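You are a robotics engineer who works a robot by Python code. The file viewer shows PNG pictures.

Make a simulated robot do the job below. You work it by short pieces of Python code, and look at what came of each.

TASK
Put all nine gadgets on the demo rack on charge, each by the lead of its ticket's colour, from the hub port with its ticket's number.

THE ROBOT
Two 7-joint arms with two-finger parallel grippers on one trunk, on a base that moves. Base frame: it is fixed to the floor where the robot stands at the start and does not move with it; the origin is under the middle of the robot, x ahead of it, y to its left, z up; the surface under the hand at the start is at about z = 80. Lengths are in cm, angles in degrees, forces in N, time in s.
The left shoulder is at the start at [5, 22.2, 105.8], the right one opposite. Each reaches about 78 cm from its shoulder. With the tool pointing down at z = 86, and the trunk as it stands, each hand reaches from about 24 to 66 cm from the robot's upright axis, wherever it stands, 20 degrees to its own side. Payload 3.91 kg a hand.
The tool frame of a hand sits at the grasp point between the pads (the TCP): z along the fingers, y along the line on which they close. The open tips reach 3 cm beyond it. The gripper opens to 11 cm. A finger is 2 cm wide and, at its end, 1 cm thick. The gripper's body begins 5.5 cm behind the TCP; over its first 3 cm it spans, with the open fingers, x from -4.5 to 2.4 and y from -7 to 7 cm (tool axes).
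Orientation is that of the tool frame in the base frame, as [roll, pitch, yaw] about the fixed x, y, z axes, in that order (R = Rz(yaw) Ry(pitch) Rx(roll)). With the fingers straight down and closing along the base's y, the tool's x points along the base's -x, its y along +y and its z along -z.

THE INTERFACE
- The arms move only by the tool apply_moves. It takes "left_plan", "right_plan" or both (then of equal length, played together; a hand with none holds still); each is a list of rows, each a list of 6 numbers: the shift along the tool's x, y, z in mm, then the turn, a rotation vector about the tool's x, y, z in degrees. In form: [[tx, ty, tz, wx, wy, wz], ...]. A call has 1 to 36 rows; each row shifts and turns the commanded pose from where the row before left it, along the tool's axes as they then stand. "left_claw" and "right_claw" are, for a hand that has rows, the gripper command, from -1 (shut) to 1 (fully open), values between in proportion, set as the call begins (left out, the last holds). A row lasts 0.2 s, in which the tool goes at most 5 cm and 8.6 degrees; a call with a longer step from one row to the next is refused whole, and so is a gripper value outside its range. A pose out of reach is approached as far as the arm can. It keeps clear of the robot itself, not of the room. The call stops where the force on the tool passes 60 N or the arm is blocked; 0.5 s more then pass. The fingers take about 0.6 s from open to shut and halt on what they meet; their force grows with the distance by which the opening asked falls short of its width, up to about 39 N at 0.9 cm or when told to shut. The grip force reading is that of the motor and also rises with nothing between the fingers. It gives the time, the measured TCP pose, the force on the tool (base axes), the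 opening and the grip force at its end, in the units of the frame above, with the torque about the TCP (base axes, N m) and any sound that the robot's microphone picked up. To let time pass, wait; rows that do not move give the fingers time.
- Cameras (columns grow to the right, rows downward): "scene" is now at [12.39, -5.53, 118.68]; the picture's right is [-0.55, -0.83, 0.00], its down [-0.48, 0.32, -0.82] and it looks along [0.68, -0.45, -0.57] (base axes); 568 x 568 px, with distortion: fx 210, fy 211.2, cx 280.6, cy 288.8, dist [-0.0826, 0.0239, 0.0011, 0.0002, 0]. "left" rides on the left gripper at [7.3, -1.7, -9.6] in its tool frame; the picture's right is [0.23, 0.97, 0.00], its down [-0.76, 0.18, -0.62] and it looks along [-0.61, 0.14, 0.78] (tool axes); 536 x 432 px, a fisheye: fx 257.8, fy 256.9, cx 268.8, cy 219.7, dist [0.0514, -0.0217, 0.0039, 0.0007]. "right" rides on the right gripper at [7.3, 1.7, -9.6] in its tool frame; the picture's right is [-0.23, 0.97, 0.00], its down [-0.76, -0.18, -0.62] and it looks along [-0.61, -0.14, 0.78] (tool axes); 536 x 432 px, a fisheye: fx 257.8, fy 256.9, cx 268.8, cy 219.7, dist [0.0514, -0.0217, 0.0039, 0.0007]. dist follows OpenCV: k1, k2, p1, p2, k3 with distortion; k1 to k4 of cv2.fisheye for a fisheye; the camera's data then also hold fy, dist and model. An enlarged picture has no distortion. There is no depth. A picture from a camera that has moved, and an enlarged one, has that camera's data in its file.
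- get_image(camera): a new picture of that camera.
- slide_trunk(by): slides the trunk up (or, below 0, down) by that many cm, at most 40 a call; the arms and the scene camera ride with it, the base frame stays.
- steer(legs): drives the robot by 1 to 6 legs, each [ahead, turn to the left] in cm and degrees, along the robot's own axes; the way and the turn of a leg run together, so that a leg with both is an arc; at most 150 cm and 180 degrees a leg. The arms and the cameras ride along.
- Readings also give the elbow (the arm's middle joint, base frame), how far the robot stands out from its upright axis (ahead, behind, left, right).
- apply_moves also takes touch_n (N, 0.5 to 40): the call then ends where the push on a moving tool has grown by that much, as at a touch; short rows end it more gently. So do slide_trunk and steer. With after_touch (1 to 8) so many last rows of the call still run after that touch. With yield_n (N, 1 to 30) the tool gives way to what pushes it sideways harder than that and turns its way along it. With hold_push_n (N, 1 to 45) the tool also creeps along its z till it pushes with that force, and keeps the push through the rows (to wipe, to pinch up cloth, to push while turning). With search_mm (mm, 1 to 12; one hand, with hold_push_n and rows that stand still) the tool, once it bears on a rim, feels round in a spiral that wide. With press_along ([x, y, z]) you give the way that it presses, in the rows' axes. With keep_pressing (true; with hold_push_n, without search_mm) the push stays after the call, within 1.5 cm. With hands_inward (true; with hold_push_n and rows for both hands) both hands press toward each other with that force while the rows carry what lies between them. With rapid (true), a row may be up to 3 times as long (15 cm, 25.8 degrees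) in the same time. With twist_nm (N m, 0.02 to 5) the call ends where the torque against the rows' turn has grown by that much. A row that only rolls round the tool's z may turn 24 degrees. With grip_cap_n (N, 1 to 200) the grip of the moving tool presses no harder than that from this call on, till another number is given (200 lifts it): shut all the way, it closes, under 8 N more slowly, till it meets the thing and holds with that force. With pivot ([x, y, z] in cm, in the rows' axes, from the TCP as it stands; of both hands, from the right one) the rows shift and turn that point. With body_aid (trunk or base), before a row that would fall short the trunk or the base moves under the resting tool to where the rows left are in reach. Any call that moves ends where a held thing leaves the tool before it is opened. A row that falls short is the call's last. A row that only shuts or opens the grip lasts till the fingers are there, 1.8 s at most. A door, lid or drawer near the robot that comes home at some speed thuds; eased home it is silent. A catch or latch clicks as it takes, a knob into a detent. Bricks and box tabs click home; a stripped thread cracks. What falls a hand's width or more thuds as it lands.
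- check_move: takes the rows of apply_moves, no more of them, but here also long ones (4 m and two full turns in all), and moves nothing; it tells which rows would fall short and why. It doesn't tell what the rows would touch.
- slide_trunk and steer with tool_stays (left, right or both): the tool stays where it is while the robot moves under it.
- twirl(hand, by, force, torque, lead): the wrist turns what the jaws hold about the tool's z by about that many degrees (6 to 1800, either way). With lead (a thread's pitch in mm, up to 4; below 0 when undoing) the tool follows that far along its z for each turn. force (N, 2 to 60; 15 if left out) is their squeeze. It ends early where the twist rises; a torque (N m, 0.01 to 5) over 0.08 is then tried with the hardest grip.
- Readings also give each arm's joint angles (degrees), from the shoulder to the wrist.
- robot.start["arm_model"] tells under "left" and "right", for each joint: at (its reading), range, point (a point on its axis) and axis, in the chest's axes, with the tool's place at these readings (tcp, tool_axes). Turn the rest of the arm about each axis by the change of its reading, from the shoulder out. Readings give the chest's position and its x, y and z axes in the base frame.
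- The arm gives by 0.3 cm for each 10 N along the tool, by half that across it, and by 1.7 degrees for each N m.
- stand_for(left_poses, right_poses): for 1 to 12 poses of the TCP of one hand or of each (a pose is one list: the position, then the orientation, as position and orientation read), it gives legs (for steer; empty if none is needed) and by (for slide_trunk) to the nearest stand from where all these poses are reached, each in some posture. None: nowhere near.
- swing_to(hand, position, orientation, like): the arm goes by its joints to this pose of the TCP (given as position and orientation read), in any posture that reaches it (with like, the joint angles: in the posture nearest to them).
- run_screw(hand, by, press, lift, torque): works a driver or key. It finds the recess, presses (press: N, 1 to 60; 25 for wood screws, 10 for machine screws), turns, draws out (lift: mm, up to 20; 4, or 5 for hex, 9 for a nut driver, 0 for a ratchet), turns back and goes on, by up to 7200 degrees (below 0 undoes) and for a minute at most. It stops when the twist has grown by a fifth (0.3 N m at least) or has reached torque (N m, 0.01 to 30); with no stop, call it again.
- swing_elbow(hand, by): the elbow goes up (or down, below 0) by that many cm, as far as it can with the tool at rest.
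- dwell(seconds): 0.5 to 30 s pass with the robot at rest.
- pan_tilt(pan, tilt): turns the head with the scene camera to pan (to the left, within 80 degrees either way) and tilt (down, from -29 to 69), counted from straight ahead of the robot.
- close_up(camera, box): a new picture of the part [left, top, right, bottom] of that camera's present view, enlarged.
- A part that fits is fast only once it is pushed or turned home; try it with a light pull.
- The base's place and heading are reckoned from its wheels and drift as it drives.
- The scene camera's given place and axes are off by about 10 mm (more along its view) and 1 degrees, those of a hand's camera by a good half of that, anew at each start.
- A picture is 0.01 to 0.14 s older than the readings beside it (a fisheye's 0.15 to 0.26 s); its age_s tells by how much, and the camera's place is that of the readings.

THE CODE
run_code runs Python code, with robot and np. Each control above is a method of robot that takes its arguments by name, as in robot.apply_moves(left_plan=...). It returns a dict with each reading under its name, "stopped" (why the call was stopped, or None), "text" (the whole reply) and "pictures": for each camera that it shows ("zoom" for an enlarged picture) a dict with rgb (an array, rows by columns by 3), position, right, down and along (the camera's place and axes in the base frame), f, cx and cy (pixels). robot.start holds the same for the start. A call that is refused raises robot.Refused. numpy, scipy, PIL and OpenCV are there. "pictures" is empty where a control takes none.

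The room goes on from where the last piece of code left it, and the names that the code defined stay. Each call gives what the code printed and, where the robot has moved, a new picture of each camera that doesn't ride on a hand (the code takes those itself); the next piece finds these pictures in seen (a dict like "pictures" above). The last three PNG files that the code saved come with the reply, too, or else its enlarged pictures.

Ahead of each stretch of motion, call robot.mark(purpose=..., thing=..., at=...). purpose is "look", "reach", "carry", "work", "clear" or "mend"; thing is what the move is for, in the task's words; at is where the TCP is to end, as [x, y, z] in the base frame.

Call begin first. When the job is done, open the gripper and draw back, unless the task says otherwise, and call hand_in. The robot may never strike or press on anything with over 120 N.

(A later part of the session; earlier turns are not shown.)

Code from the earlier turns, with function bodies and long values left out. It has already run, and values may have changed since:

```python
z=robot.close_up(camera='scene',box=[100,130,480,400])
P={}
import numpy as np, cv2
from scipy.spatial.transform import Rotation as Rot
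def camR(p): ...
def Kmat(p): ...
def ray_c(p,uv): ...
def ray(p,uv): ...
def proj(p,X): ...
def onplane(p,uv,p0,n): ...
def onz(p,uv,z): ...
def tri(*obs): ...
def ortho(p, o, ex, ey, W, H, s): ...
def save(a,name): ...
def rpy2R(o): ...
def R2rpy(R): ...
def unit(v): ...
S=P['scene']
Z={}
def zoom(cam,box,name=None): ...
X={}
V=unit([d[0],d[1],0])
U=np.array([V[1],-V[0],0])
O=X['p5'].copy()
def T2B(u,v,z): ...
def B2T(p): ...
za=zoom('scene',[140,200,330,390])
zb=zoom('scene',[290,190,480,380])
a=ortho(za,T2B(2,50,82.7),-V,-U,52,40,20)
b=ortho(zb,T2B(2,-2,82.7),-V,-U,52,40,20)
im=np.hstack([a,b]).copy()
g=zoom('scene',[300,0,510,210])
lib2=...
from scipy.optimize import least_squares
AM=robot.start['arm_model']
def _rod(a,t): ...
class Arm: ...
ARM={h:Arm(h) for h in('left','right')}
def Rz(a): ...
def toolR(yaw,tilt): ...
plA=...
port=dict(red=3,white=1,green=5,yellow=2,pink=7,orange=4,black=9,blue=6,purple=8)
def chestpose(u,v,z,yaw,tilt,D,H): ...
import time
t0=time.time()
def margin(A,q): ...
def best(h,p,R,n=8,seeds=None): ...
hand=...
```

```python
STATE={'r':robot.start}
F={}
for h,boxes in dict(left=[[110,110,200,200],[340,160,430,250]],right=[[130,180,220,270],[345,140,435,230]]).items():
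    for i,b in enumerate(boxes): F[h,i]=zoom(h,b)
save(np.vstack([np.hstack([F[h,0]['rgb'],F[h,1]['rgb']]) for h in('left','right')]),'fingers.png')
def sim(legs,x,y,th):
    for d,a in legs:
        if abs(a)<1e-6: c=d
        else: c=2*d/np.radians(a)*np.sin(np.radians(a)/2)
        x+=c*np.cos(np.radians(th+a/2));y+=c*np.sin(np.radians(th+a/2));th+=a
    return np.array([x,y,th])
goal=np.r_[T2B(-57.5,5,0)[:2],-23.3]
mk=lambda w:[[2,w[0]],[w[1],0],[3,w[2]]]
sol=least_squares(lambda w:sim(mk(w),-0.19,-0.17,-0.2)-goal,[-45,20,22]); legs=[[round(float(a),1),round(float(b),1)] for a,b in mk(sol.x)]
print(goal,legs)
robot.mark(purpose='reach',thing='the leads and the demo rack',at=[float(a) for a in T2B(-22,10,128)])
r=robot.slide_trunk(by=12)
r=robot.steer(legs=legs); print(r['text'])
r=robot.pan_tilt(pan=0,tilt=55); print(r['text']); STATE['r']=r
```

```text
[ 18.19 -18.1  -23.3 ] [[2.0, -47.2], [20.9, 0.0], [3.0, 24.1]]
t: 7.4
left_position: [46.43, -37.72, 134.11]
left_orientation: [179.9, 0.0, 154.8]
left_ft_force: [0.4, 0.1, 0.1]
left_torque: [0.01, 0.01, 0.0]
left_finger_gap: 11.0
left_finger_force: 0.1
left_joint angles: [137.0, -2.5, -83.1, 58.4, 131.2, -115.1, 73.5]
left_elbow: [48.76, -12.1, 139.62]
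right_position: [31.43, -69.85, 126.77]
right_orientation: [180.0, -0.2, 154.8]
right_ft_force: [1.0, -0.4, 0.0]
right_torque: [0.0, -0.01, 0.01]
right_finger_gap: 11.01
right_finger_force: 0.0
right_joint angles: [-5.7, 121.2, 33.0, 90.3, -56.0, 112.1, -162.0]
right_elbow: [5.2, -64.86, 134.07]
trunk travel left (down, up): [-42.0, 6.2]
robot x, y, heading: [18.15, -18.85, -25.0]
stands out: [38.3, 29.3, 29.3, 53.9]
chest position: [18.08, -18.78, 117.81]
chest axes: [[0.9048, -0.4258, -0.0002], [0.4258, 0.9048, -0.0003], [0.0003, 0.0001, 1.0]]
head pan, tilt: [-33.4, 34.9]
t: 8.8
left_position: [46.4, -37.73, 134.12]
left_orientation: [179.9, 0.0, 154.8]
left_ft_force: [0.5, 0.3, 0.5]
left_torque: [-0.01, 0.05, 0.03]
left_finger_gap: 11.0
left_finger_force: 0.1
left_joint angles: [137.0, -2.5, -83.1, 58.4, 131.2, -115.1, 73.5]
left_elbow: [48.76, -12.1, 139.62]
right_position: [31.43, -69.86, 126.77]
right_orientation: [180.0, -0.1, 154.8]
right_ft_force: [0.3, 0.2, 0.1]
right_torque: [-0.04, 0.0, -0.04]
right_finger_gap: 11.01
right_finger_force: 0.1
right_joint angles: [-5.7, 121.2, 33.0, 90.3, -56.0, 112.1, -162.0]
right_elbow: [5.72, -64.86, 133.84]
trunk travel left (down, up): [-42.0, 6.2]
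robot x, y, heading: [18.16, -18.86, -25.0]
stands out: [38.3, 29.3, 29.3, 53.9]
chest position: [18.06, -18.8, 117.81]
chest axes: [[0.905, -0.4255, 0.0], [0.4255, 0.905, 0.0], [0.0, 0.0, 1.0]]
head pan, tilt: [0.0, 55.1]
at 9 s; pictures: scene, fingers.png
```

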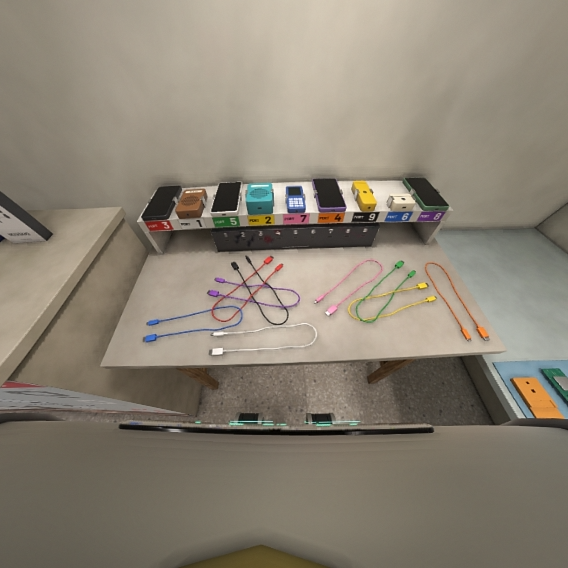

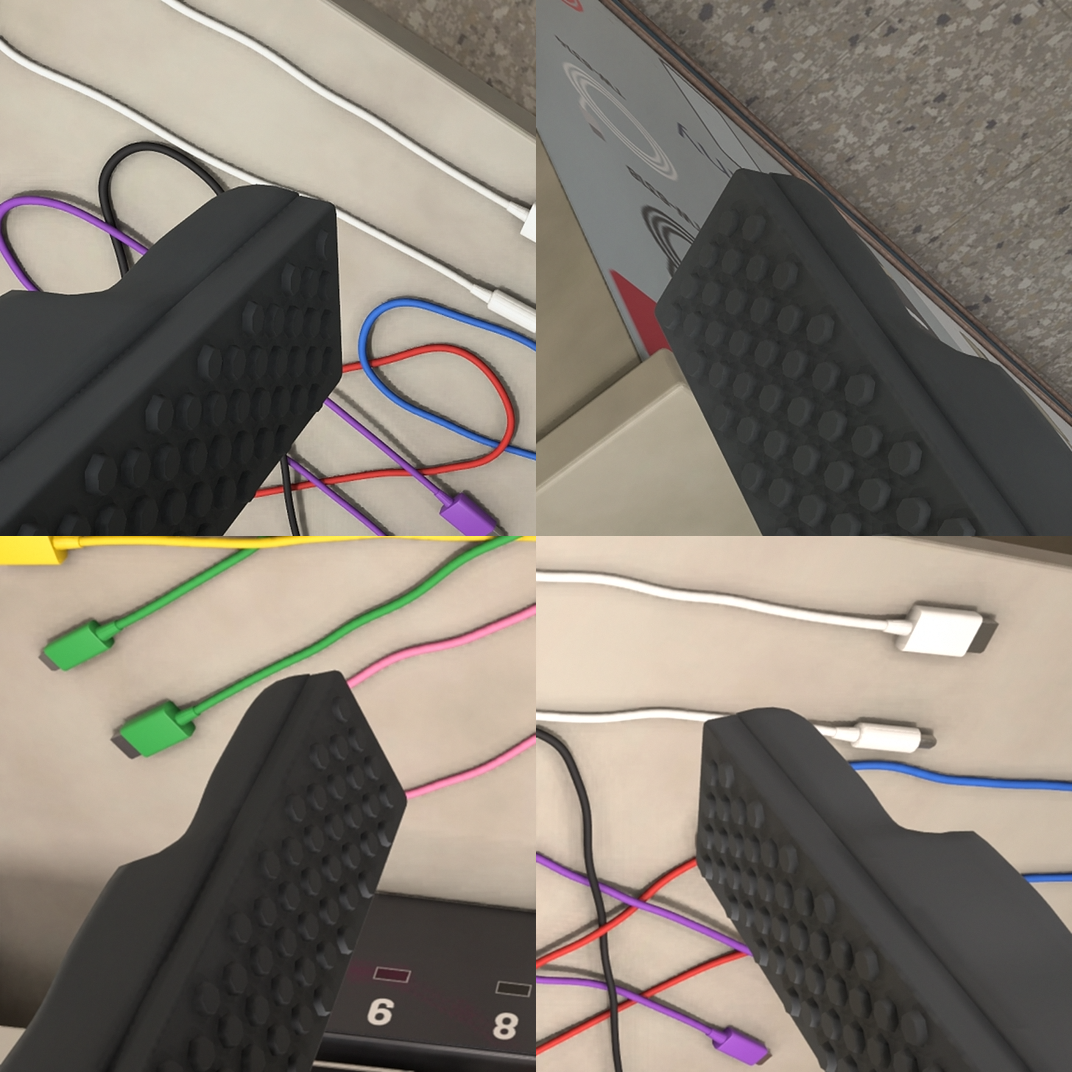

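```python
P1={}
for c in ['left','right','scene']:
    r=robot.get_image(camera=c); P1[c]=r['pictures'][c]
print(r.keys())
print(r['text'])
save(np.hstack([P1['left']['rgb'],P1['right']['rgb']]),'v.png')
zoom('scene',[135,160,300,325],'t1');zoom('scene',[290,160,455,325],'t2')
save(np.hstack([Z['t1']['rgb'],Z['t2']['rgb']]),'v2.png')
```

```text
dict_keys(['stopped', 'text', 'taken', 'pictures'])
taken
at 9 s; pictures: v.png, v2.png
```

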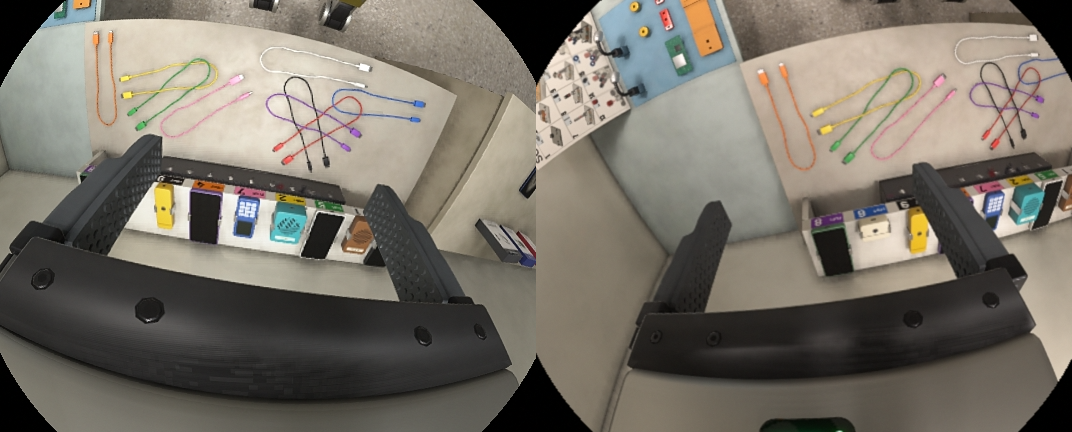

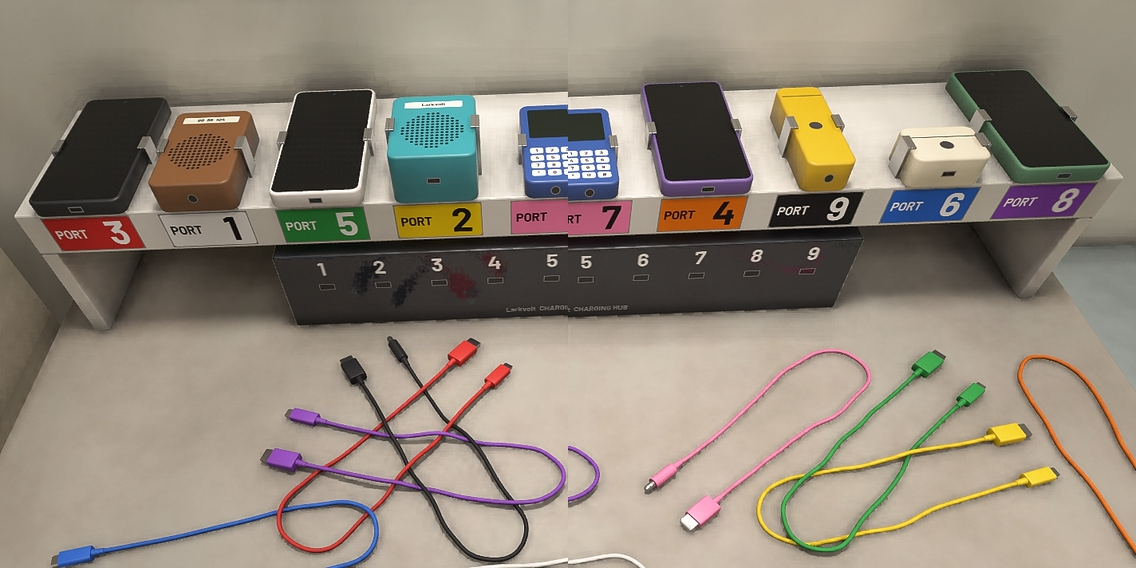

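```python
lib3=r'''
CAL={c:np.zeros(6) for c in('scene','left','right')}
def corr(p,cal=None):
    d=(cal or CAL)[p['cam']]; Rc=p['Rc']; dR=Rc@Rot.from_rotvec(np.radians(d[3:])).as_matrix()@Rc.T
    q=dict(p); q['position']=p['pos0']+Rc@d[:3]; R=dR@p['Rz0']; q['right'],q['down'],q['along']=R.T
    return q
def wrap(p,cam,base=None):
    p=dict(p); p['cam']=cam; p['Rz0']=camR(p); p['pos0']=np.array(p['position'],float); p['Rc']=p['Rz0'] if base is None else base['Rc']
    return corr(p)
def pic(cam): return wrap(robot.get_image(camera=cam)['pictures'][cam],cam)
def zat(base,Xw,px=90):
    cam=base['cam']; H,W=base['rgb'].shape[:2]; c=proj(corr(base),Xw)
    x=int(np.clip(round(c[0]-px/2),0,W-px)); y=int(np.clip(round(c[1]-px/2),0,H-px))
    return wrap(robot.close_up(camera=cam,box=[x,y,x+px,y+px])['pictures']['zoom'],cam,base)
def montage(ims,n,name):
    h=max(i.shape[0] for i in ims);w=max(i.shape[1] for i in ims); rows=(len(ims)+n-1)//n
    M=np.zeros((rows*h,n*w,3),np.uint8)
    for k,i in enumerate(ims): M[k//n*h:k//n*h+i.shape[0],k%n*w:k%n*w+i.shape[1]]=i
    save(M,name)
ZZ=np.array([0,0,1.])
def facepatch(p,Xc,w=4,h=3,s=60): return ortho(p,Xc+V*w/2+ZZ*h/2,-V,-ZZ,w,h,s)
'''
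open('lib3.py','w').write(lib3); exec(lib3)
B1={c:wrap(P1[c],c) for c in P1}
t1=wrap(Z['t1'],'scene',B1['scene']);t2=wrap(Z['t2'],'scene',B1['scene'])
zl=wrap(zoom('left',[150,110,350,230]),'left',B1['left']); zr=wrap(zoom('right',[330,130,530,230]),'right',B1['right'])
montage([zl['rgb'],zr['rgb']],2,'v.png')
print(zl['along'],B1['left']['along'])
for n,p,uv in [('p1',t1,(327,286)),('p5',t1,(552,279)),('p9',t2,(807-568,271))]: print(n,B2T(onplane(p,uv,O,U)))
```

```text
[ 0.61 -0.13 -0.78] [ 0.61 -0.13 -0.78]
p1 [ 0.   17.9  87.05]
p5 [ 0.   -1.52 87.36]
p9 [ -0.   -20.81  87.95]
at 9 s; pictures: v.png
```

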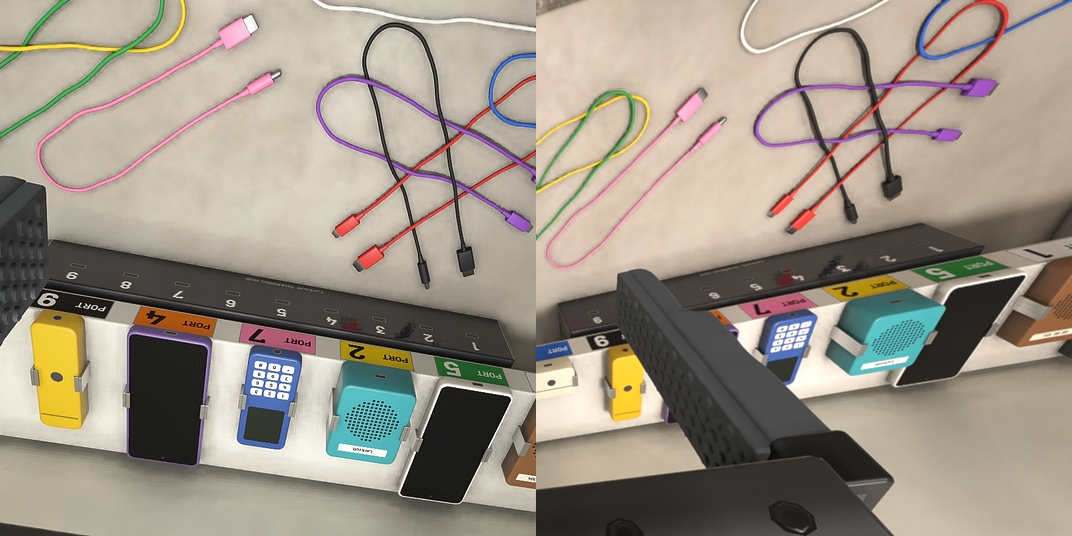

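```python
O=T2B(0,-1.5,0)
ims=[];ZP={}
for c in('scene','left','right'):
    for n in range(1,10):
        Xp=T2B(0,(5-n)*4.88,87.2)
        if n%2==1 or c!='x':
            z=zat(B1[c],Xp,90); ZP[c,n]=z
        ims.append(facepatch(z,Xp,4,5,40))
montage(ims,9,'v.png')
```

```text
at 9 s; pictures: v.png
```

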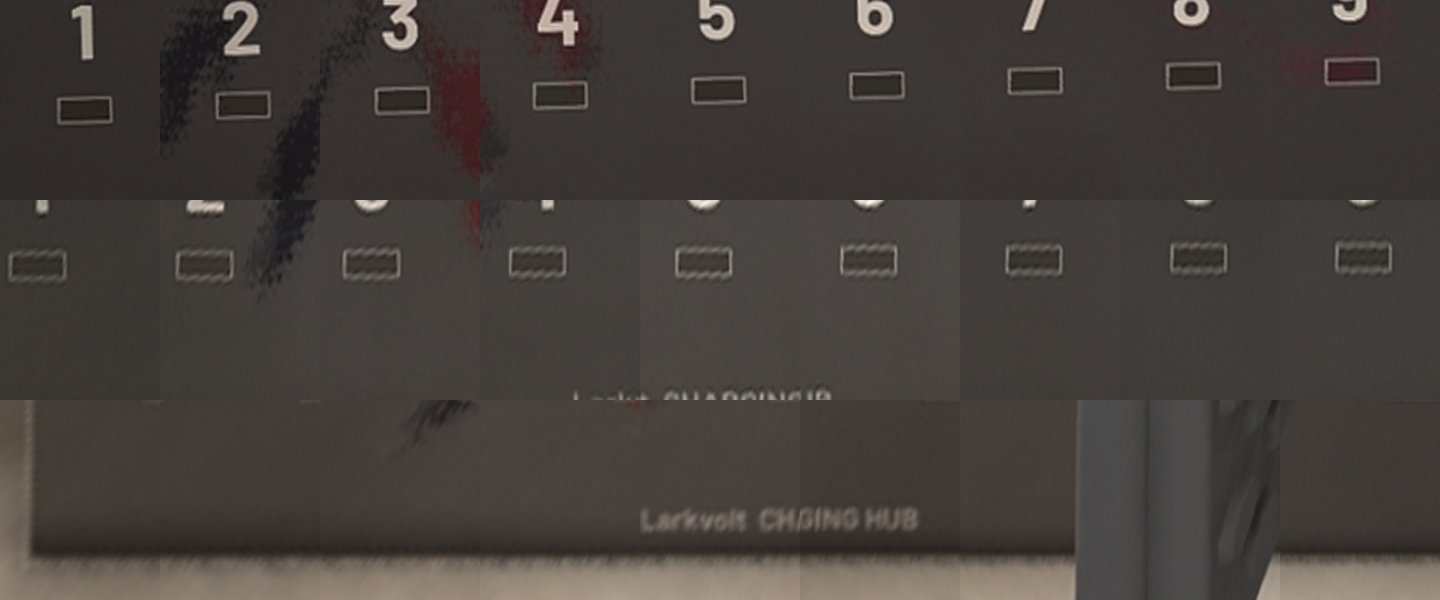

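```python
lib4=r'''
def rect_t(w,h,s,lw=0.05,rnd=False):
    n=int((w+0.5)*s)//2*2+1;m=int((h+0.5)*s)//2*2+1
    x,y=np.meshgrid((np.arange(n)-n//2)/s,(np.arange(m)-m//2)/s)
    d=np.hypot(x,y)-w/2 if rnd else np.maximum(np.abs(x)-w/2,np.abs(y)-h/2)
    return np.exp(-(d/lw)**2).astype(np.float32)
def subpix(M):
    j,i=np.unravel_index(np.argmax(M),M.shape); sc=M[j,i]; x,y=float(i),float(j)
    if 0<i<M.shape[1]-1: x+=0.5*(M[j,i-1]-M[j,i+1])/(M[j,i-1]-2*sc+M[j,i+1])
    if 0<j<M.shape[0]-1: y+=0.5*(M[j-1,i]-M[j+1,i])/(M[j-1,i]-2*sc+M[j+1,i])
    return x,y,sc
def findport(p,Xc,W=4,H=4,s=60,w=1.33,h=0.63,rnd=False,lw=0.05):
    p=corr(p); im=facepatch(p,Xc,W,H,s); g=im.astype(np.float32).min(2); t=rect_t(w,h,s,lw,rnd)
    M=cv2.matchTemplate(g,t,cv2.TM_CCOEFF_NORMED); x,y,sc=subpix(M); x+=t.shape[1]//2;y+=t.shape[0]//2
    Xf=Xc+V*(W/2-x/s)+ZZ*(H/2-y/s); im=im.copy(); cv2.drawMarker(im,(int(round(x)),int(round(y))),(0,255,0),0,14,1)
    return Xf,proj(p,Xf),float(sc),im
def lite(p): return {k:v for k,v in p.items() if k!='rgb'}
def toppatch(p,Xc,W=6,s=50): return ortho(corr(p),Xc+V*W/2+U*W/2,-V,-U,W,W,s)
HUE=dict(red=0,orange=12,yellow=25,green=65,blue=108,purple=140,pink=168)
def cmask(im,c):
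    hsv=cv2.cvtColor(im,cv2.COLOR_RGB2HSV).astype(int)
    if c=='black': return (hsv[...,2]<75)
    if c=='white': return (hsv[...,2]>205)&(hsv[...,1]<40)
    dh=np.abs((hsv[...,0]-HUE[c]+90)%180-90)
    return (dh<(8 if c in('red','orange','yellow','pink') else 16))&(hsv[...,1]>(60 if c=='pink' else 110 if c in('orange','yellow') else 85))
def findblob(p,Xc,c,W=6,s=50,rad=0.36):
    p=corr(p); im=toppatch(p,Xc,W,s); m=cmask(cv2.GaussianBlur(im,(0,0),1),c).astype(np.uint8)
    m=cv2.morphologyEx(m,cv2.MORPH_CLOSE,np.ones((7,7),np.uint8))
    k=int(rad*s)*2+1; m=cv2.morphologyEx(m,cv2.MORPH_OPEN,cv2.getStructuringElement(cv2.MORPH_ELLIPSE,(k,k)))
    n,lab,st,ce=cv2.connectedComponentsWithStats(m)
    if n<2: return None,None,im
    i=1+np.argmin(np.linalg.norm(ce[1:]-W*s/2,axis=1)); x,y=ce[i]
    Xf=Xc+V*(W/2-x/s)+U*(W/2-y/s); im=im.copy()
    cv2.drawContours(im,cv2.findContours((lab==i).astype(np.uint8),0,1)[0],-1,(0,255,255),1)
    return Xf,proj(p,Xf),im
'''
open('lib4.py','w').write(lib4); exec(lib4)
OBS=[] # (feature, picture, uv, sigma)
ims=[]
for c in('scene','left','right'):
    for n in range(1,10):
        Xp=T2B(0,(5-n)*4.88,{'scene':87.4,'left':88.1,'right':90.3}[c])
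        Xf,uv,sc,im=findport(ZP[c,n],Xp,4,4,40,lw=0.07); ims.append(im); print(c,n,B2T(Xf),round(sc,2),end='; ')
        if sc>0.5: OBS.append((f'p{n}',lite(ZP[c,n]),uv,1.0))
montage(ims,9,'v.png')
pl0={('red','A'):(-5,8),('red','G'):(-7.4,4.9),('purple','A'):(-15.6,21.5),('purple','G'):(-11.4,21),('blue','A'):(-27.5,34.5),('blue','G'):(-23.5,35),('pink','A'):(-21.2,-8),('green','A'):(-7.5,-29.5),('green','G'):(-11,-32),('yellow','A'):(-15,-33.5),('yellow','G'):(-19,-34.5),('orange','A'):(-28.4,-43.3),('orange','G'):(-28.5,-39)}
ims=[];ZB={}
for c in('scene','left','right'):
    for k,(u,v) in pl0.items():
        Xc=T2B(u,v,82.7); z=zat(B1[c],Xc); ZB[c,k]=z
        Xf,uv,im=findblob(z,Xc,k[0],7,30); ims.append(im[::,::])
montage(ims,13,'v2.png')
```

```text
scene 1 [-0.   19.41 86.95] 0.82; scene 2 [ 0.   14.57 87.08] 0.82; scene 3 [-0.    9.71 87.2 ] 0.84; scene 4 [-0.    4.88 87.32] 0.83; scene 5 [ 0.    0.04 87.45] 0.83; scene 6 [-0.   -4.8  87.57] 0.82; scene 7 [ 0.   -9.63 87.69] 0.81; scene 8 [  0.   -14.47  87.81] 0.82; scene 9 [ -0.   -19.32  87.92] 0.85; left 1 [-0.   20.59 88.06] 0.85; left 2 [ 0.   15.53 88.08] 0.85; left 3 [-0.   10.48 88.11] 0.85; left 4 [-0.    5.46 88.17] 0.85; left 5 [-0.    0.42 88.15] 0.85; left 6 [ 0.   -4.59 88.21] 0.85; left 7 [ 0.   -9.6  88.21] 0.85; left 8 [  0.   -14.59  88.26] 0.85; left 9 [  0.   -19.6   88.27] 0.86; right 1 [ 0.   18.48 90.08] 0.27; right 2 [ 0.   13.7  90.03] 0.26; right 3 [-0.    8.9  90.06] 0.21; right 4 [ 0.    4.13 90.06] 0.32; right 5 [ 0.   -0.62 90.07] 0.3; right 6 [-0.   -5.38 90.1 ] 0.31; right 7 [ 0.   -9.69 90.21] 0.18; right 8 [  0.   -14.12  91.71] 0.24; right 9 [  0.   -20.57  90.09] 0.41;
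at 9 s; pictures: v.png
```

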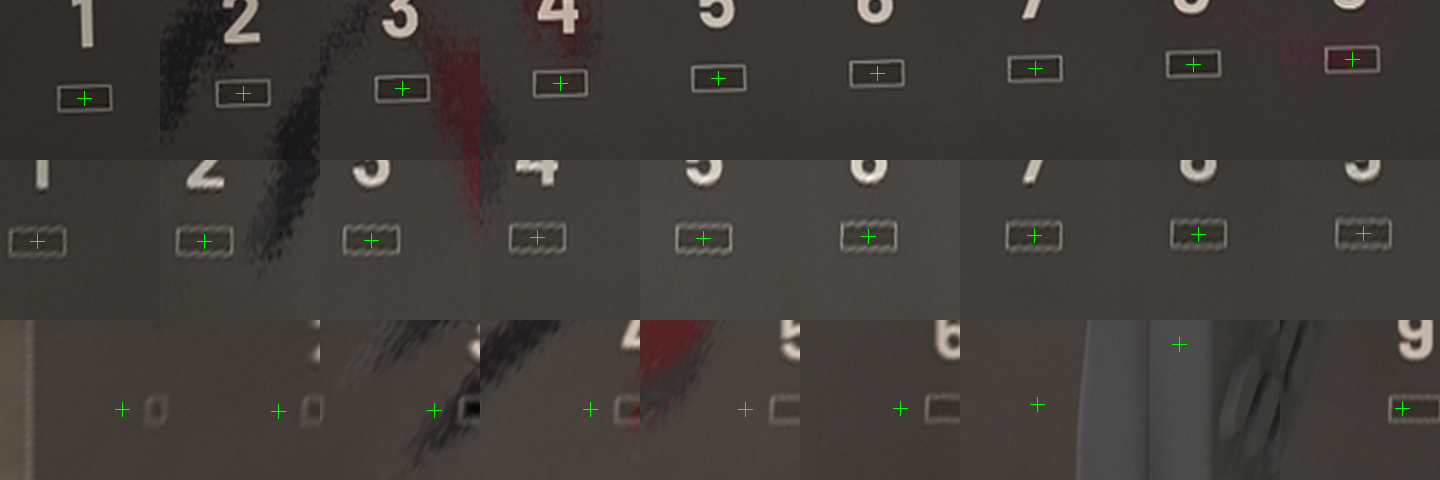

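```python
for n in (1,2,3,4,5,6,9):
    Xp=T2B(0,(5-n)*4.72-1.6,90.1)
    Xf,uv,sc,im=findport(ZP['right',n],Xp,3.5,2.5,40,lw=0.08); print(n,B2T(Xf),round(sc,2))
    if sc>0.6: OBS.append((f'p{n}',lite(ZP['right',n]),uv,1.5))
montage(ims,13,'v2.png')
```

```text
1 [-0.   17.19 90.05] 0.83
2 [ 0.   12.4  90.06] 0.83
3 [ 0.    7.6  90.07] 0.63
4 [-0.    2.84 90.06] 0.68
5 [-0.   -1.92 90.08] 0.86
6 [ 0.   -6.68 90.1 ] 0.85
9 [ -0.   -20.9   90.09] 0.81
at 9 s; pictures: none, as the robot has not moved
```

View /workdir/runs/start0/v2.png

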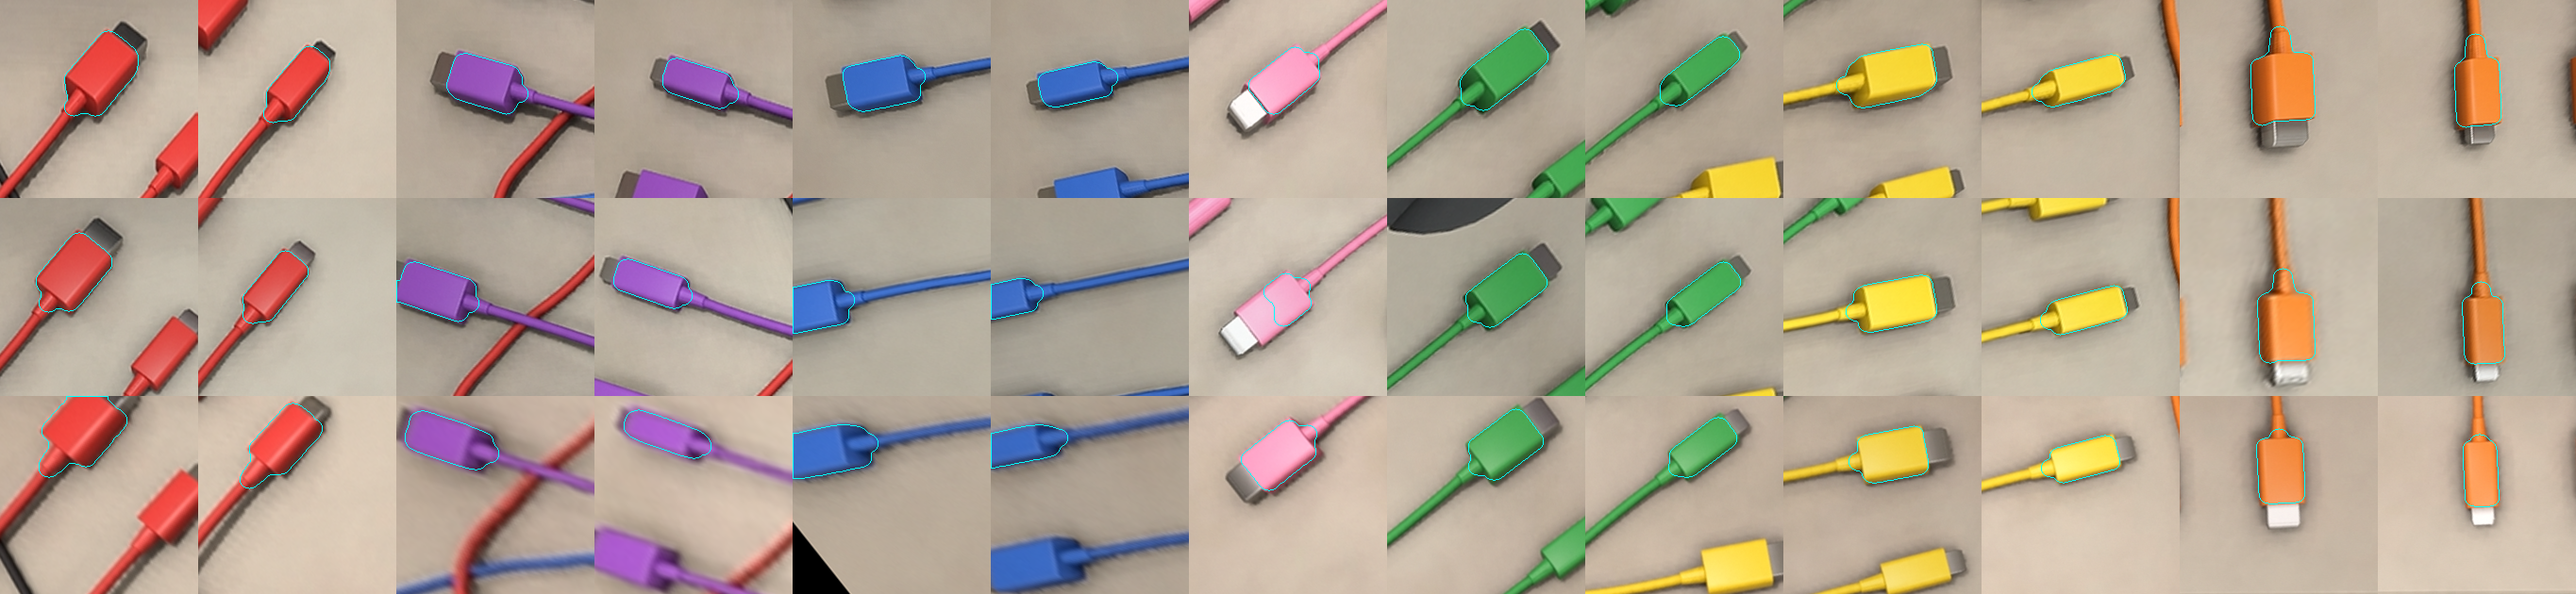

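```python
for c in('scene','left','right'):
    for k,(u,v) in pl0.items():
        if k==('pink','A') and c=='left': continue
        if c=='right' and k[0]=='blue': continue
        Xc=T2B(u,v,82.7); z=ZB[c,k]
        Xf,uv,im=findblob(z,Xc,k[0],9,40,0.55 if k[1]=='A' else 0.45)
        if Xf is not None and np.linalg.norm(Xf-Xc)<3.2: OBS.append((k,lite(z),uv,2.5))
lib5=r'''
def hubpt(hp,n): 
    a=np.radians(hp[3]); return hp[:3]+(5-n)*hp[4]*np.array([-np.sin(a),np.cos(a),0])
def BA(verbose=True,loss='soft_l1'):
    global HP,FP,ZA,ZG
    feats=[f for f in dict.fromkeys(o[0] for o in OBS) if not(isinstance(f,str) and f[0]=='p' and len(f)==2)]
    x0=[CAL['scene'],CAL['left'],CAL['right'],HP,[ZA,ZG]]
    for f in feats:
        if f not in FP:
            oo=[(corr(o[1]),o[2]) for o in OBS if o[0]==f]
            FP[f]=tri(*oo)[0] if len(oo)>1 else onz(oo[0][0],oo[0][1],ZA)
        x0.append(FP[f])
    x0=np.concatenate(x0); idx={f:25+3*i for i,f in enumerate(feats)}
    cams=['scene','left','right']; ci=np.array([cams.index(o[1]['cam']) for o in OBS])
    Rc=np.array([o[1]['Rc'] for o in OBS]);p0=np.array([o[1]['pos0'] for o in OBS])
    dc=np.array([o[1]['Rc'].T@o[1]['Rz0']@ray_c(o[1],o[2])[0] for o in OBS]); sg=np.array([o[3]/1400 for o in OBS])
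    pn=np.array([0 if o[0] in idx else int(o[0][1]) for o in OBS]); fi=np.array([idx.get(o[0],25) for o in OBS])
    pri=np.r_[0.6,0.6,1.0,.7,.7,.7,[.35,.35,.5,.4,.4,.4]*2]
    def res(x,raw=False):
        cal=x[:18].reshape(3,6); hp=x[18:23]; a=np.radians(hp[3])
        Xs=np.where((pn>0)[:,None],hp[:3]+((5-pn)*hp[4])[:,None]*np.array([-np.sin(a),np.cos(a),0]),x[fi[:,None]+np.arange(3)])
        dR=Rot.from_rotvec(np.radians(cal[:,3:])).as_matrix()
        c=np.einsum('nji,nj->ni',Rc,Xs-p0)-cal[ci,:3]; c=np.einsum('nji,nj->ni',dR[ci],c)
        dist=np.linalg.norm(c,axis=1); e=(c/dist[:,None]-dc)
        if raw: return e*dist[:,None]
        ex=[(x[idx[f]+2]-x[23 if f[1]=='A' else 24])/0.05 for f in feats if isinstance(f,tuple) and len(f)==2]
        return np.r_[(e/sg[:,None]).ravel(),x[:18]/pri,ex,(x[23]-x[24]-0.08)/0.1,EXTRA(x)]
    s=least_squares(res,x0,loss=loss,f_scale=2); x=s.x
    for i,c in enumerate(cams): CAL[c]=x[6*i:6*i+6]
    HP=x[18:23];ZA,ZG=x[23:25]
    for f in feats: FP[f]=x[idx[f]:idx[f]+3]
    sd=np.sqrt(np.diag(np.linalg.pinv(s.jac.T@s.jac))); e=np.linalg.norm(res(x,True),axis=1)
    if verbose:
        for i,c in enumerate(cams): print(c,CAL[c],'sd',sd[6*i:6*i+6],'rms cm',np.sqrt(np.mean(e[ci==i]**2)).round(3))
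        print('hub',HP,sd[18:23],'ZA,ZG',x[23:25],sd[23:25])
    return e
def setframe():
    global O,U,V,YAW
    YAW=HP[3]; a=np.radians(YAW); U=np.array([np.cos(a),np.sin(a),0]);V=np.array([-np.sin(a),np.cos(a),0]);O=np.r_[HP[:2],0]
'''
open('lib5.py','w').write(lib5); exec(lib5)
EXTRA=lambda x:[]
HP=np.r_[T2B(0,0,87),-23.6,4.9];ZA=82.7;ZG=82.6;FP={}
e=BA(); setframe()
print([(o[0],o[1]['cam'],round(x,2)) for o,x in zip(OBS,e) if x>0.08])
for f in FP: print(f,B2T(FP[f]))
print(B2T([18.06,-18.8,0]))
```

```text
scene [ 0.3  -0.03 -1.49 -0.   -1.15  0.52] sd [0.4  0.4  0.5  0.29 0.26 0.23] rms cm 0.022
left [ 0.01  0.3   1.24 -0.13 -0.12 -0.23] sd [0.29 0.32 0.49 0.28 0.24 0.24] rms cm 0.02
right [-0.1  -0.3  -0.5   0.1  -0.17 -0.26] sd [0.34 0.32 0.49 0.31 0.24 0.24] rms cm 0.027
hub [ 70.19 -47.32  86.26 -23.2    5.13] [0.73 0.35 0.91 0.29 0.08] ZA,ZG [81.88 81.79] [0.96 0.97]
[]
('red', 'A') [-4.75  8.48 81.88]
('red', 'G') [-7.64  5.31 81.79]
('purple', 'A') [-15.95  23.19  81.88]
('purple', 'G') [-11.45  22.11  81.79]
('blue', 'A') [-28.35  37.11  81.88]
('blue', 'G') [-24.07  37.9   81.79]
('pink', 'A') [-22.22  -7.93  81.89]
('green', 'A') [ -8.06 -30.72  81.88]
('green', 'G') [-11.68 -33.24  81.79]
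('yellow', 'A') [-16.05 -34.43  81.88]
('yellow', 'G') [-20.28 -35.2   81.79]
('orange', 'A') [-30.27 -44.07  81.88]
('orange', 'G') [-30.45 -39.75  81.79]
[-59.15   5.67   0.  ]
at 9 s; pictures: none, as the robot has not moved
```

```python
lib6=r'''
def _mount(h):
    p=P[h]; Rt=np.array(AM[h]['tool_axes']).T; M=Rt.T@camR(p); u,_,vt=np.linalg.svd(M)
    return np.array([7.3,-1.7 if h=='left' else 1.7,-9.6]),u@vt
MNT={h:_mount(h) for h in('left','right')}
def toolpose(p):
    m,M=MNT[p['cam']]; R=p['Rc']@M.T; return p['pos0']-R@m,R
def intool(p):
    t,R=toolpose(p); q=dict(p); q['pos0']=R.T@(p['pos0']-t); q['Rc']=R.T@p['Rc']; q['Rz0']=R.T@p['Rz0']; return corr(q)
'''
open('lib6.py','w').write(lib6); exec(lib6)
print(MNT)
for h in('left','right'):
    t,R=toolpose(B1[h]); print(h,t,R2rpy(R),STATE['r'][h+'_position'],STATE['r'][h+'_orientation'])
FO=[]
for (h,i),pts in {('left',0):[(334,204),(342,372)],('left',1):[(202,170),(120,312)],('right',0):[(338,135),(407,261)],('right',1):[(168,184),(160,321)]}.items():
    p=intool(wrap(F[h,i],h,wrap(P[h],h)))
    for sx,uv in zip((1,-1),pts):
        sy=-1 if i==0 else 1
        FO.append((h,sx,sy,11.0,p,uv)); 
        print(h,sx,sy,onplane(p,uv,[0,0,3],[0,0,1]),onplane(corr(p,{h:np.zeros(6)}),uv,[0,0,3],[0,0,1]))
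```

```text
{'left': (array([ 7.3, -1.7, -9.6]), array([[ 0.23, -0.76, -0.61],
       [ 0.97,  0.18,  0.14],
       [ 0.  , -0.62,  0.78]])), 'right': (array([ 7.3,  1.7, -9.6]), array([[-0.23, -0.76, -0.61],
       [ 0.97, -0.18, -0.14],
       [ 0.  , -0.62,  0.78]]))}
left [ 46.36 -37.77 133.97] [-179.99   -0.01  154.87] [46.4, -37.73, 134.12] [179.9, 0.0, 154.8]
right [ 31.31 -69.85 126.69] [179.86  -0.11 154.79] [31.43, -69.86, 126.77] [180.0, -0.1, 154.8]
left 1 -1 [ 1.04 -5.73  3.  ] [ 1.74 -6.21  3.  ]
left -1 -1 [-0.92 -5.73  3.  ] [-0.34 -6.21  3.  ]
left 1 1 [0.97 5.97 3.  ] [1.62 6.26 3.  ]
left -1 1 [-1.05  6.    3.  ] [-0.53  6.28  3.  ]
right 1 -1 [ 0.58 -5.44  3.  ] [ 0.13 -5.29  3.  ]
right -1 -1 [-1.38 -5.41  3.  ] [-1.8  -5.28  3.  ]
right 1 1 [0.57 6.27 3.  ] [0.06 6.24 3.  ]
right -1 1 [-1.36  6.26  3.  ] [-1.85  6.22  3.  ]
at 9 s; pictures: none, as the robot has not moved
```

```python
lib5=lib5.replace("x0=np.concatenate(x0);","x0.append(FING); x0=np.concatenate(x0);").replace("HP=x[18:23];","FING[:]=x[-3:];HP=x[18:23];").replace("print('hub'","print('fing',FING,sd[-3:]);print('hub'")
lib5+=r'''
def EXTRA(x):
    out=[(x[-3]-0.98)/0.05,(x[-2]-0.2)/0.2,(x[-1]-3.0)/0.05]
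    for h,sx,sy,gap,p,uv in FO:
        d=x[6:12] if h=='left' else x[12:18]
        q=corr(p,{h:d}); Xf=np.array([sx*x[-3],sy*(gap/2+x[-2]),x[-1]])
        out+=list((proj(q,Xf)-uv)/p['f']*1400/4)
    return out
'''
open('lib5.py','w').write(lib5); exec(lib5); FING=np.array([0.98,0.2,3.0])
e=BA(); setframe()
for f in FP: print(f,B2T(FP[f]))
```

```text
scene [ 0.37  0.29 -1.29 -0.1  -1.1   0.44] sd [0.26 0.3  0.31 0.28 0.21 0.12] rms cm 0.02
left [-0.09  0.32  1.49  0.13 -0.14 -0.34] sd [0.05 0.08 0.28 0.23 0.18 0.13] rms cm 0.019
right [-0.57 -0.61 -0.39 -0.12 -0.21 -0.37] sd [0.05 0.08 0.32 0.26 0.14 0.13] rms cm 0.02
fing [0.97 0.24 3.  ] [0.02 0.12 0.05]
hub [ 70.32 -47.53  85.46 -23.06   5.17] [0.37 0.15 0.51 0.16 0.03] ZA,ZG [81.04 80.95] [0.54 0.54]
('red', 'A') [-4.79  8.55 81.04]
('red', 'G') [-7.71  5.36 80.96]
('purple', 'A') [-16.07  23.4   81.04]
('purple', 'G') [-11.54  22.3   80.95]
('blue', 'A') [-28.55  37.48  81.04]
('blue', 'G') [-24.23  38.26  80.95]
('pink', 'A') [-22.43  -7.99  81.05]
('green', 'A') [ -8.14 -31.03  81.04]
('green', 'G') [-11.8  -33.57  80.95]
('yellow', 'A') [-16.22 -34.78  81.04]
('yellow', 'G') [-20.49 -35.55  80.95]
('orange', 'A') [-30.61 -44.52  81.04]
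('orange', 'G') [-30.78 -40.15  80.95]
at 9 s; pictures: none, as the robot has not moved
```

```python
lib7=r'''
from scipy.interpolate import PchipInterpolator, CubicSpline
def Rx(a): return Rot.from_euler('x',a,degrees=True).as_matrix()
def Ry(a): return Rot.from_euler('y',a,degrees=True).as_matrix()
def tR(yaw,tilt,roll=0): return Rz(YAW+yaw)@Rx(roll)@toolR(0,tilt)
def decomp(R):
    y=Rz(-YAW)@R[:,1]; roll=np.degrees(np.arcsin(np.clip(y[2],-1,1))); yaw=np.degrees(np.arctan2(-y[0],y[1]))
    z=(Rz(YAW+yaw)@Rx(roll)).T@R[:,2]; return yaw,np.degrees(np.arctan2(z[0],-z[2])),roll
TIP=np.array([0,0,3.])
def pose(s):
    # s = (u,v,z of the middle between the finger tips, yaw, tilt[, roll]) in the table frame
    R=tR(*s[3:]); return T2B(*s[:3])-R@TIP,R
def s_of(t,R): return np.r_[B2T(t+R@TIP),decomp(R)]
LAST={}
def here(h):
    p=pic(h); LAST[h]=p; return toolpose(p)
def cur(h): return s_of(*here(h))
def mkrows(t,R,poses):
    rows=[]
    for p2,R2 in poses:
        rows.append([float(x) for x in np.r_[10*R.T@(p2-t),np.degrees(Rot.from_matrix(R.T@R2).as_rotvec())]]); t,R=p2,R2
    return rows
def path(s0,way,v=3.5,w=7.5,ease=True):
    S=np.array([list(s0)]+[list(x)+[0]*(6-len(x)) for x in way],float)
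    d=[max(np.linalg.norm(b[:3]-a[:3])/v,np.linalg.norm(b[3:]-a[3:])/w,1e-3) for a,b in zip(S,S[1:])]
    f=PchipInterpolator(np.r_[0,np.cumsum(d)],S); tt=np.linspace(0,sum(d),240); Sd=f(tt)
    ps=[pose(s) for s in Sd]
    c=np.array([max(np.linalg.norm(b[0]-a[0])/v,np.degrees(Rot.from_matrix(a[1].T@b[1]).magnitude())/w,1e-9) for a,b in zip(ps,ps[1:])])
    C=np.r_[0,np.cumsum(c)]; n=int(np.ceil(C[-1]+(1.4 if ease and C[-1]>1.5 else 0))); n=max(n,1)
    wt=np.ones(n)
    if ease and n>=4: wt[[0,-1]]=0.5; wt[-2]=0.85; wt[1]=0.85
    elif ease and n==3: wt[[0,-1]]=0.7
    k=np.cumsum(wt)/wt.sum()*C[-1]
    return f(np.interp(k,C,tt))
def brief(r,h):
    print(h,'t',r['t'],'stop',r['stopped'],'F(uvz)',np.array([np.dot(r[h+'_ft_force'],a) for a in(U,V,ZZ)]).round(1),'gap',r[h+'_finger_gap'],'grip',r[h+'_finger_force'],'q',r[h+'_joint angles'],'tip',s_of(np.array(r[h+'_position']),rpy2R(r[h+'_orientation'])))
    ex=[l for l in r['text'].split('\n') if not l.startswith(('t:','left_','right_','trunk travel','robot x','stands out','chest ','head pan'))]
    if ex: print('   ',ex)
def plan(h,way,v=3.5,w=7.5,ease=True,start=None,yaw0=None):
    t,R=start or here(h); s0=s_of(t,R)
    ref=way[0][3] if yaw0 is None else yaw0
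    s0[3]+=360*np.round((ref-s0[3])/360)
    S=path(s0,way,v,w,ease); return mkrows(t,R,[pose(s) for s in S]),S
def run(h,rows,claw=None,quiet=False,**kw):
    n=int(np.ceil(len(rows)/36)); m=int(np.ceil(len(rows)/n))
    for i in range(n):
        a={h+'_plan':rows[i*m:(i+1)*m]}
        if claw is not None and i==0: a[h+'_claw']=float(claw)
        r=robot.apply_moves(**a,**kw); STATE['r']=r
        if r['stopped']: break
    if not quiet: brief(r,h)
    return r
def go(h,way,v=3.5,w=7.5,claw=None,ease=True,yaw0=None,**kw):
    rows,S=plan(h,way,v,w,ease,yaw0=yaw0); return run(h,rows,claw,**kw)
def chk(h,way,yaw0=None,v=9,w=15):
    rows,S=plan(h,way,v,w,False,yaw0=yaw0)
    while len(rows)>36: v*=1.2;w*=1.2; rows,S=plan(h,way,v,w,False,yaw0=yaw0)
    r=robot.check_move(**{h+'_plan':rows}); print(len(rows),'rows:',r['text']); return S
def G(gap): return gap/5.5-1
def tochest(t,R):
    r=STATE['r']; C=np.array(r['chest axes']).T; return C.T@(t-np.array(r['chest position'])),C.T@R
def fromchest(X):
    r=STATE['r']; C=np.array(r['chest axes']).T; return X@C.T+np.array(r['chest position'])
def mark(purpose,thing,s): robot.mark(purpose=purpose,thing=thing,at=[round(float(a),1) for a in pose(list(s)+[0]*(6-len(s)))[0]])
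'''
open('lib7.py','w').write(lib7); exec(lib7)
print(cur('left'),cur('right'))
A=ARM['left']
sA=[-16,15,96,-25,30,0]
for s in (sA,[-5,8.7,81.3,-38,33,0],[-1.1,10.3,85.6,0,33,0]):
    q,e=A.ik(*tochest(*pose(s)),[40,27,-55,94,35,-70,35],qpref=np.array([35,27,-50,94,35,-70,35.])); print(q.round(),e,B2T(fromchest(A.fk(q,True)[2][3])))
    if s is sA: qA=q
q0=np.array(STATE['r']['left_joint angles'])
for a in np.linspace(0,1,8): 
    t,R,pts,_=A.fk(q0+(qA-q0)*a,True); print(B2T(fromchest(t+R@TIP)),B2T(fromchest(pts[3])))
chk('left',[sA])
```

```text
[-25.87  -0.41 130.97  -2.07  -0.01  -0.01] [-27.15 -35.81 123.69  -2.15  -0.11   0.14]
[ 45.  36. -46. 129.  45. -99.  42.] 1.546245308619959e-14 [-34.32  43.47 101.03]
[ 42.  23. -56.  89.  39. -65.  15.] 1.100097391667765e-14 [-33.61  37.58  97.78]
[ 47.  13. -53.  84.  18. -83.  51.] 1.7104648835994546e-14 [-31.17  32.11  98.5 ]
[-25.81  -0.4  131.11] [-33.61  23.97 139.65]
[-21.59   1.46 124.98] [-29.01  26.66 134.76]
[-18.44   3.14 118.75] [-25.85  29.43 128.85]
[-16.27   4.8  112.75] [-24.36  32.25 122.39]
[-14.97   6.65 107.24] [-24.61  35.1  115.9 ]
[-14.5    8.91 102.46] [-26.54  37.95 109.89]
[-14.84  11.71  98.64] [-29.9   40.75 104.81]
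[-16.  15.  96.] [-34.32  43.47 101.03]
5 rows: left hand would fall short: row 1, 2, 3, 4, 5 (row 1: the arm would meet the robot's body; short by 4.8 cm and 5.0 degrees; another posture of the arm reaches the last pose; with body_aid the robot looks for a place from which the rows are in reach)
at 9 s; pictures: scene
```

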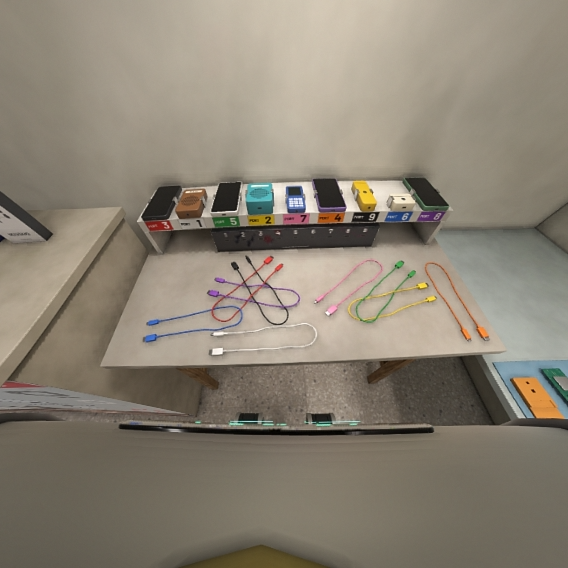

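```python
def swing(h,s,like):
    s=list(s)+[0]*(6-len(s)); t,R=pose(s)
    q,e=ARM[h].ik(*tochest(t,R),like,qpref=np.array(like,float))
    r=robot.swing_to(hand=h,position=[float(a) for a in t],orientation=[float(a) for a in R2rpy(R)],like=[float(a) for a in q]); STATE['r']=r; brief(r,h); return r
mark('reach','red lead, hub plug',[-5,8.7,81.3,-38,33])
r=swing('left',[-13,13,94,-30,32],[40,27,-55,100,40,-75,25])
print(cur('left'))
b=LAST['left']; save(b['rgb'],'v.png')
```

```text
left t 12.3 stop None F(uvz) [-0.5 -0.3 -0.5] gap 11.0 grip 0.0 q [44.7, 34.2, -48.7, 121.2, 42.7, -90.4, 34.5] tip [-12.99  13.08  94.1  -29.85  32.1   -0.17]
[-13.    12.94  93.86 -29.81  32.2   -0.16]
at 12 s; pictures: scene, v.png
```

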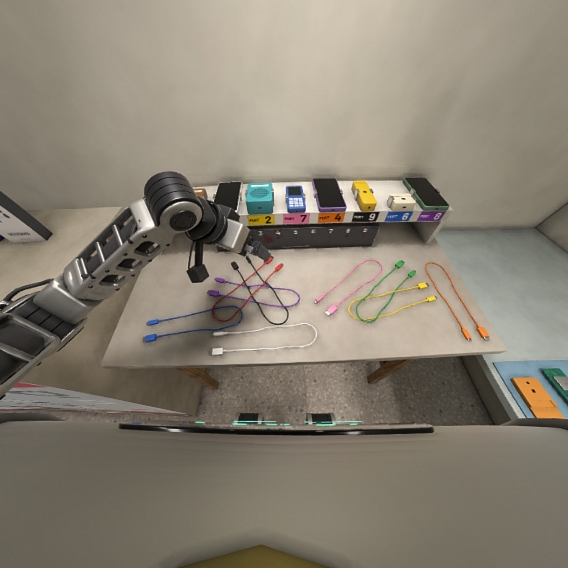

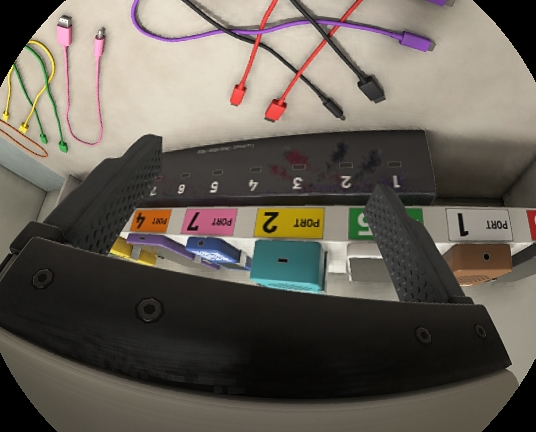

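```python
READ={}
def addports(b,ns,W=3.5,H=2.5,minsc=0.6,show=None):
    ims=[]
    for n in ns:
        Xp=hubpt(HP,n); z=zat(b,Xp); Xf,uv,sc,im=findport(z,Xp,W,H,60,lw=0.05); ims.append(im)
        print('p',n,(B2T(Xf)-B2T(Xp))[1:],round(sc,2),end='; ')
        if sc>minsc: OBS.append((f'p{n}',lite(z),uv,2.0 if b['cam']!='scene' else 1.0))
    print(); return ims
def addblobs(b,ks,px=90):
    ims=[]
    for k in ks:
        z=zat(b,FP[k],px); Xf,uv,im=findblob(z,FP[k],k[0],6,50,0.55 if k[1]=='A' else 0.45); ims.append(im)
        if Xf is not None: print(k,(B2T(Xf)-B2T(FP[k]))[:2],end='; '); OBS.append((k,lite(z),uv,4))
    print(); return ims
ims=addports(b,range(1,7),4,4)+addblobs(b,[('red','A'),('red','G'),('purple','G'),('green','A')])
montage(ims,5,'v.png')
e=BA(); setframe()
print([(o[0],o[1]['cam'],round(x,2)) for o,x in zip(OBS,e) if x>0.06])
```

```text
p 1 [ 0.44 -0.48] 0.76; p 2 [ 0.41 -0.5 ] 0.77; p 3 [ 0.39 -0.51] 0.74; p 4 [ 0.36 -0.52] 0.76; p 5 [ 0.32 -0.54] 0.76; p 6 [ 0.27 -0.56] 0.76; 
('red', 'A') [-0.54  0.66]; ('red', 'G') [-0.47  0.72]; ('purple', 'G') [-0.38  0.34]; ('green', 'A') [-0.44  1.62]; 
scene [ 0.28  0.54 -0.95 -0.1  -1.23  0.37] sd [0.23 0.26 0.24 0.23 0.2  0.11] rms cm 0.023
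left [-0.13  0.25  1.85  0.13  0.06 -0.37] sd [0.04 0.06 0.2  0.08 0.11 0.11] rms cm 0.026
right [-0.56 -0.64  0.   -0.09 -0.2  -0.46] sd [0.03 0.06 0.23 0.12 0.09 0.11] rms cm 0.025
fing [0.94 0.09 3.  ] [0.02 0.09 0.05]
hub [ 70.76 -47.48  84.71 -22.99   5.21] [0.09 0.12 0.07 0.14 0.01] ZA,ZG [80.23 80.14] [0.1 0.1]
[(('pink', 'A'), 'scene', np.float64(0.06)), (('pink', 'A'), 'right', np.float64(0.07)), (('green', 'A'), 'left', np.float64(0.07))]
at 12 s; pictures: v.png
```

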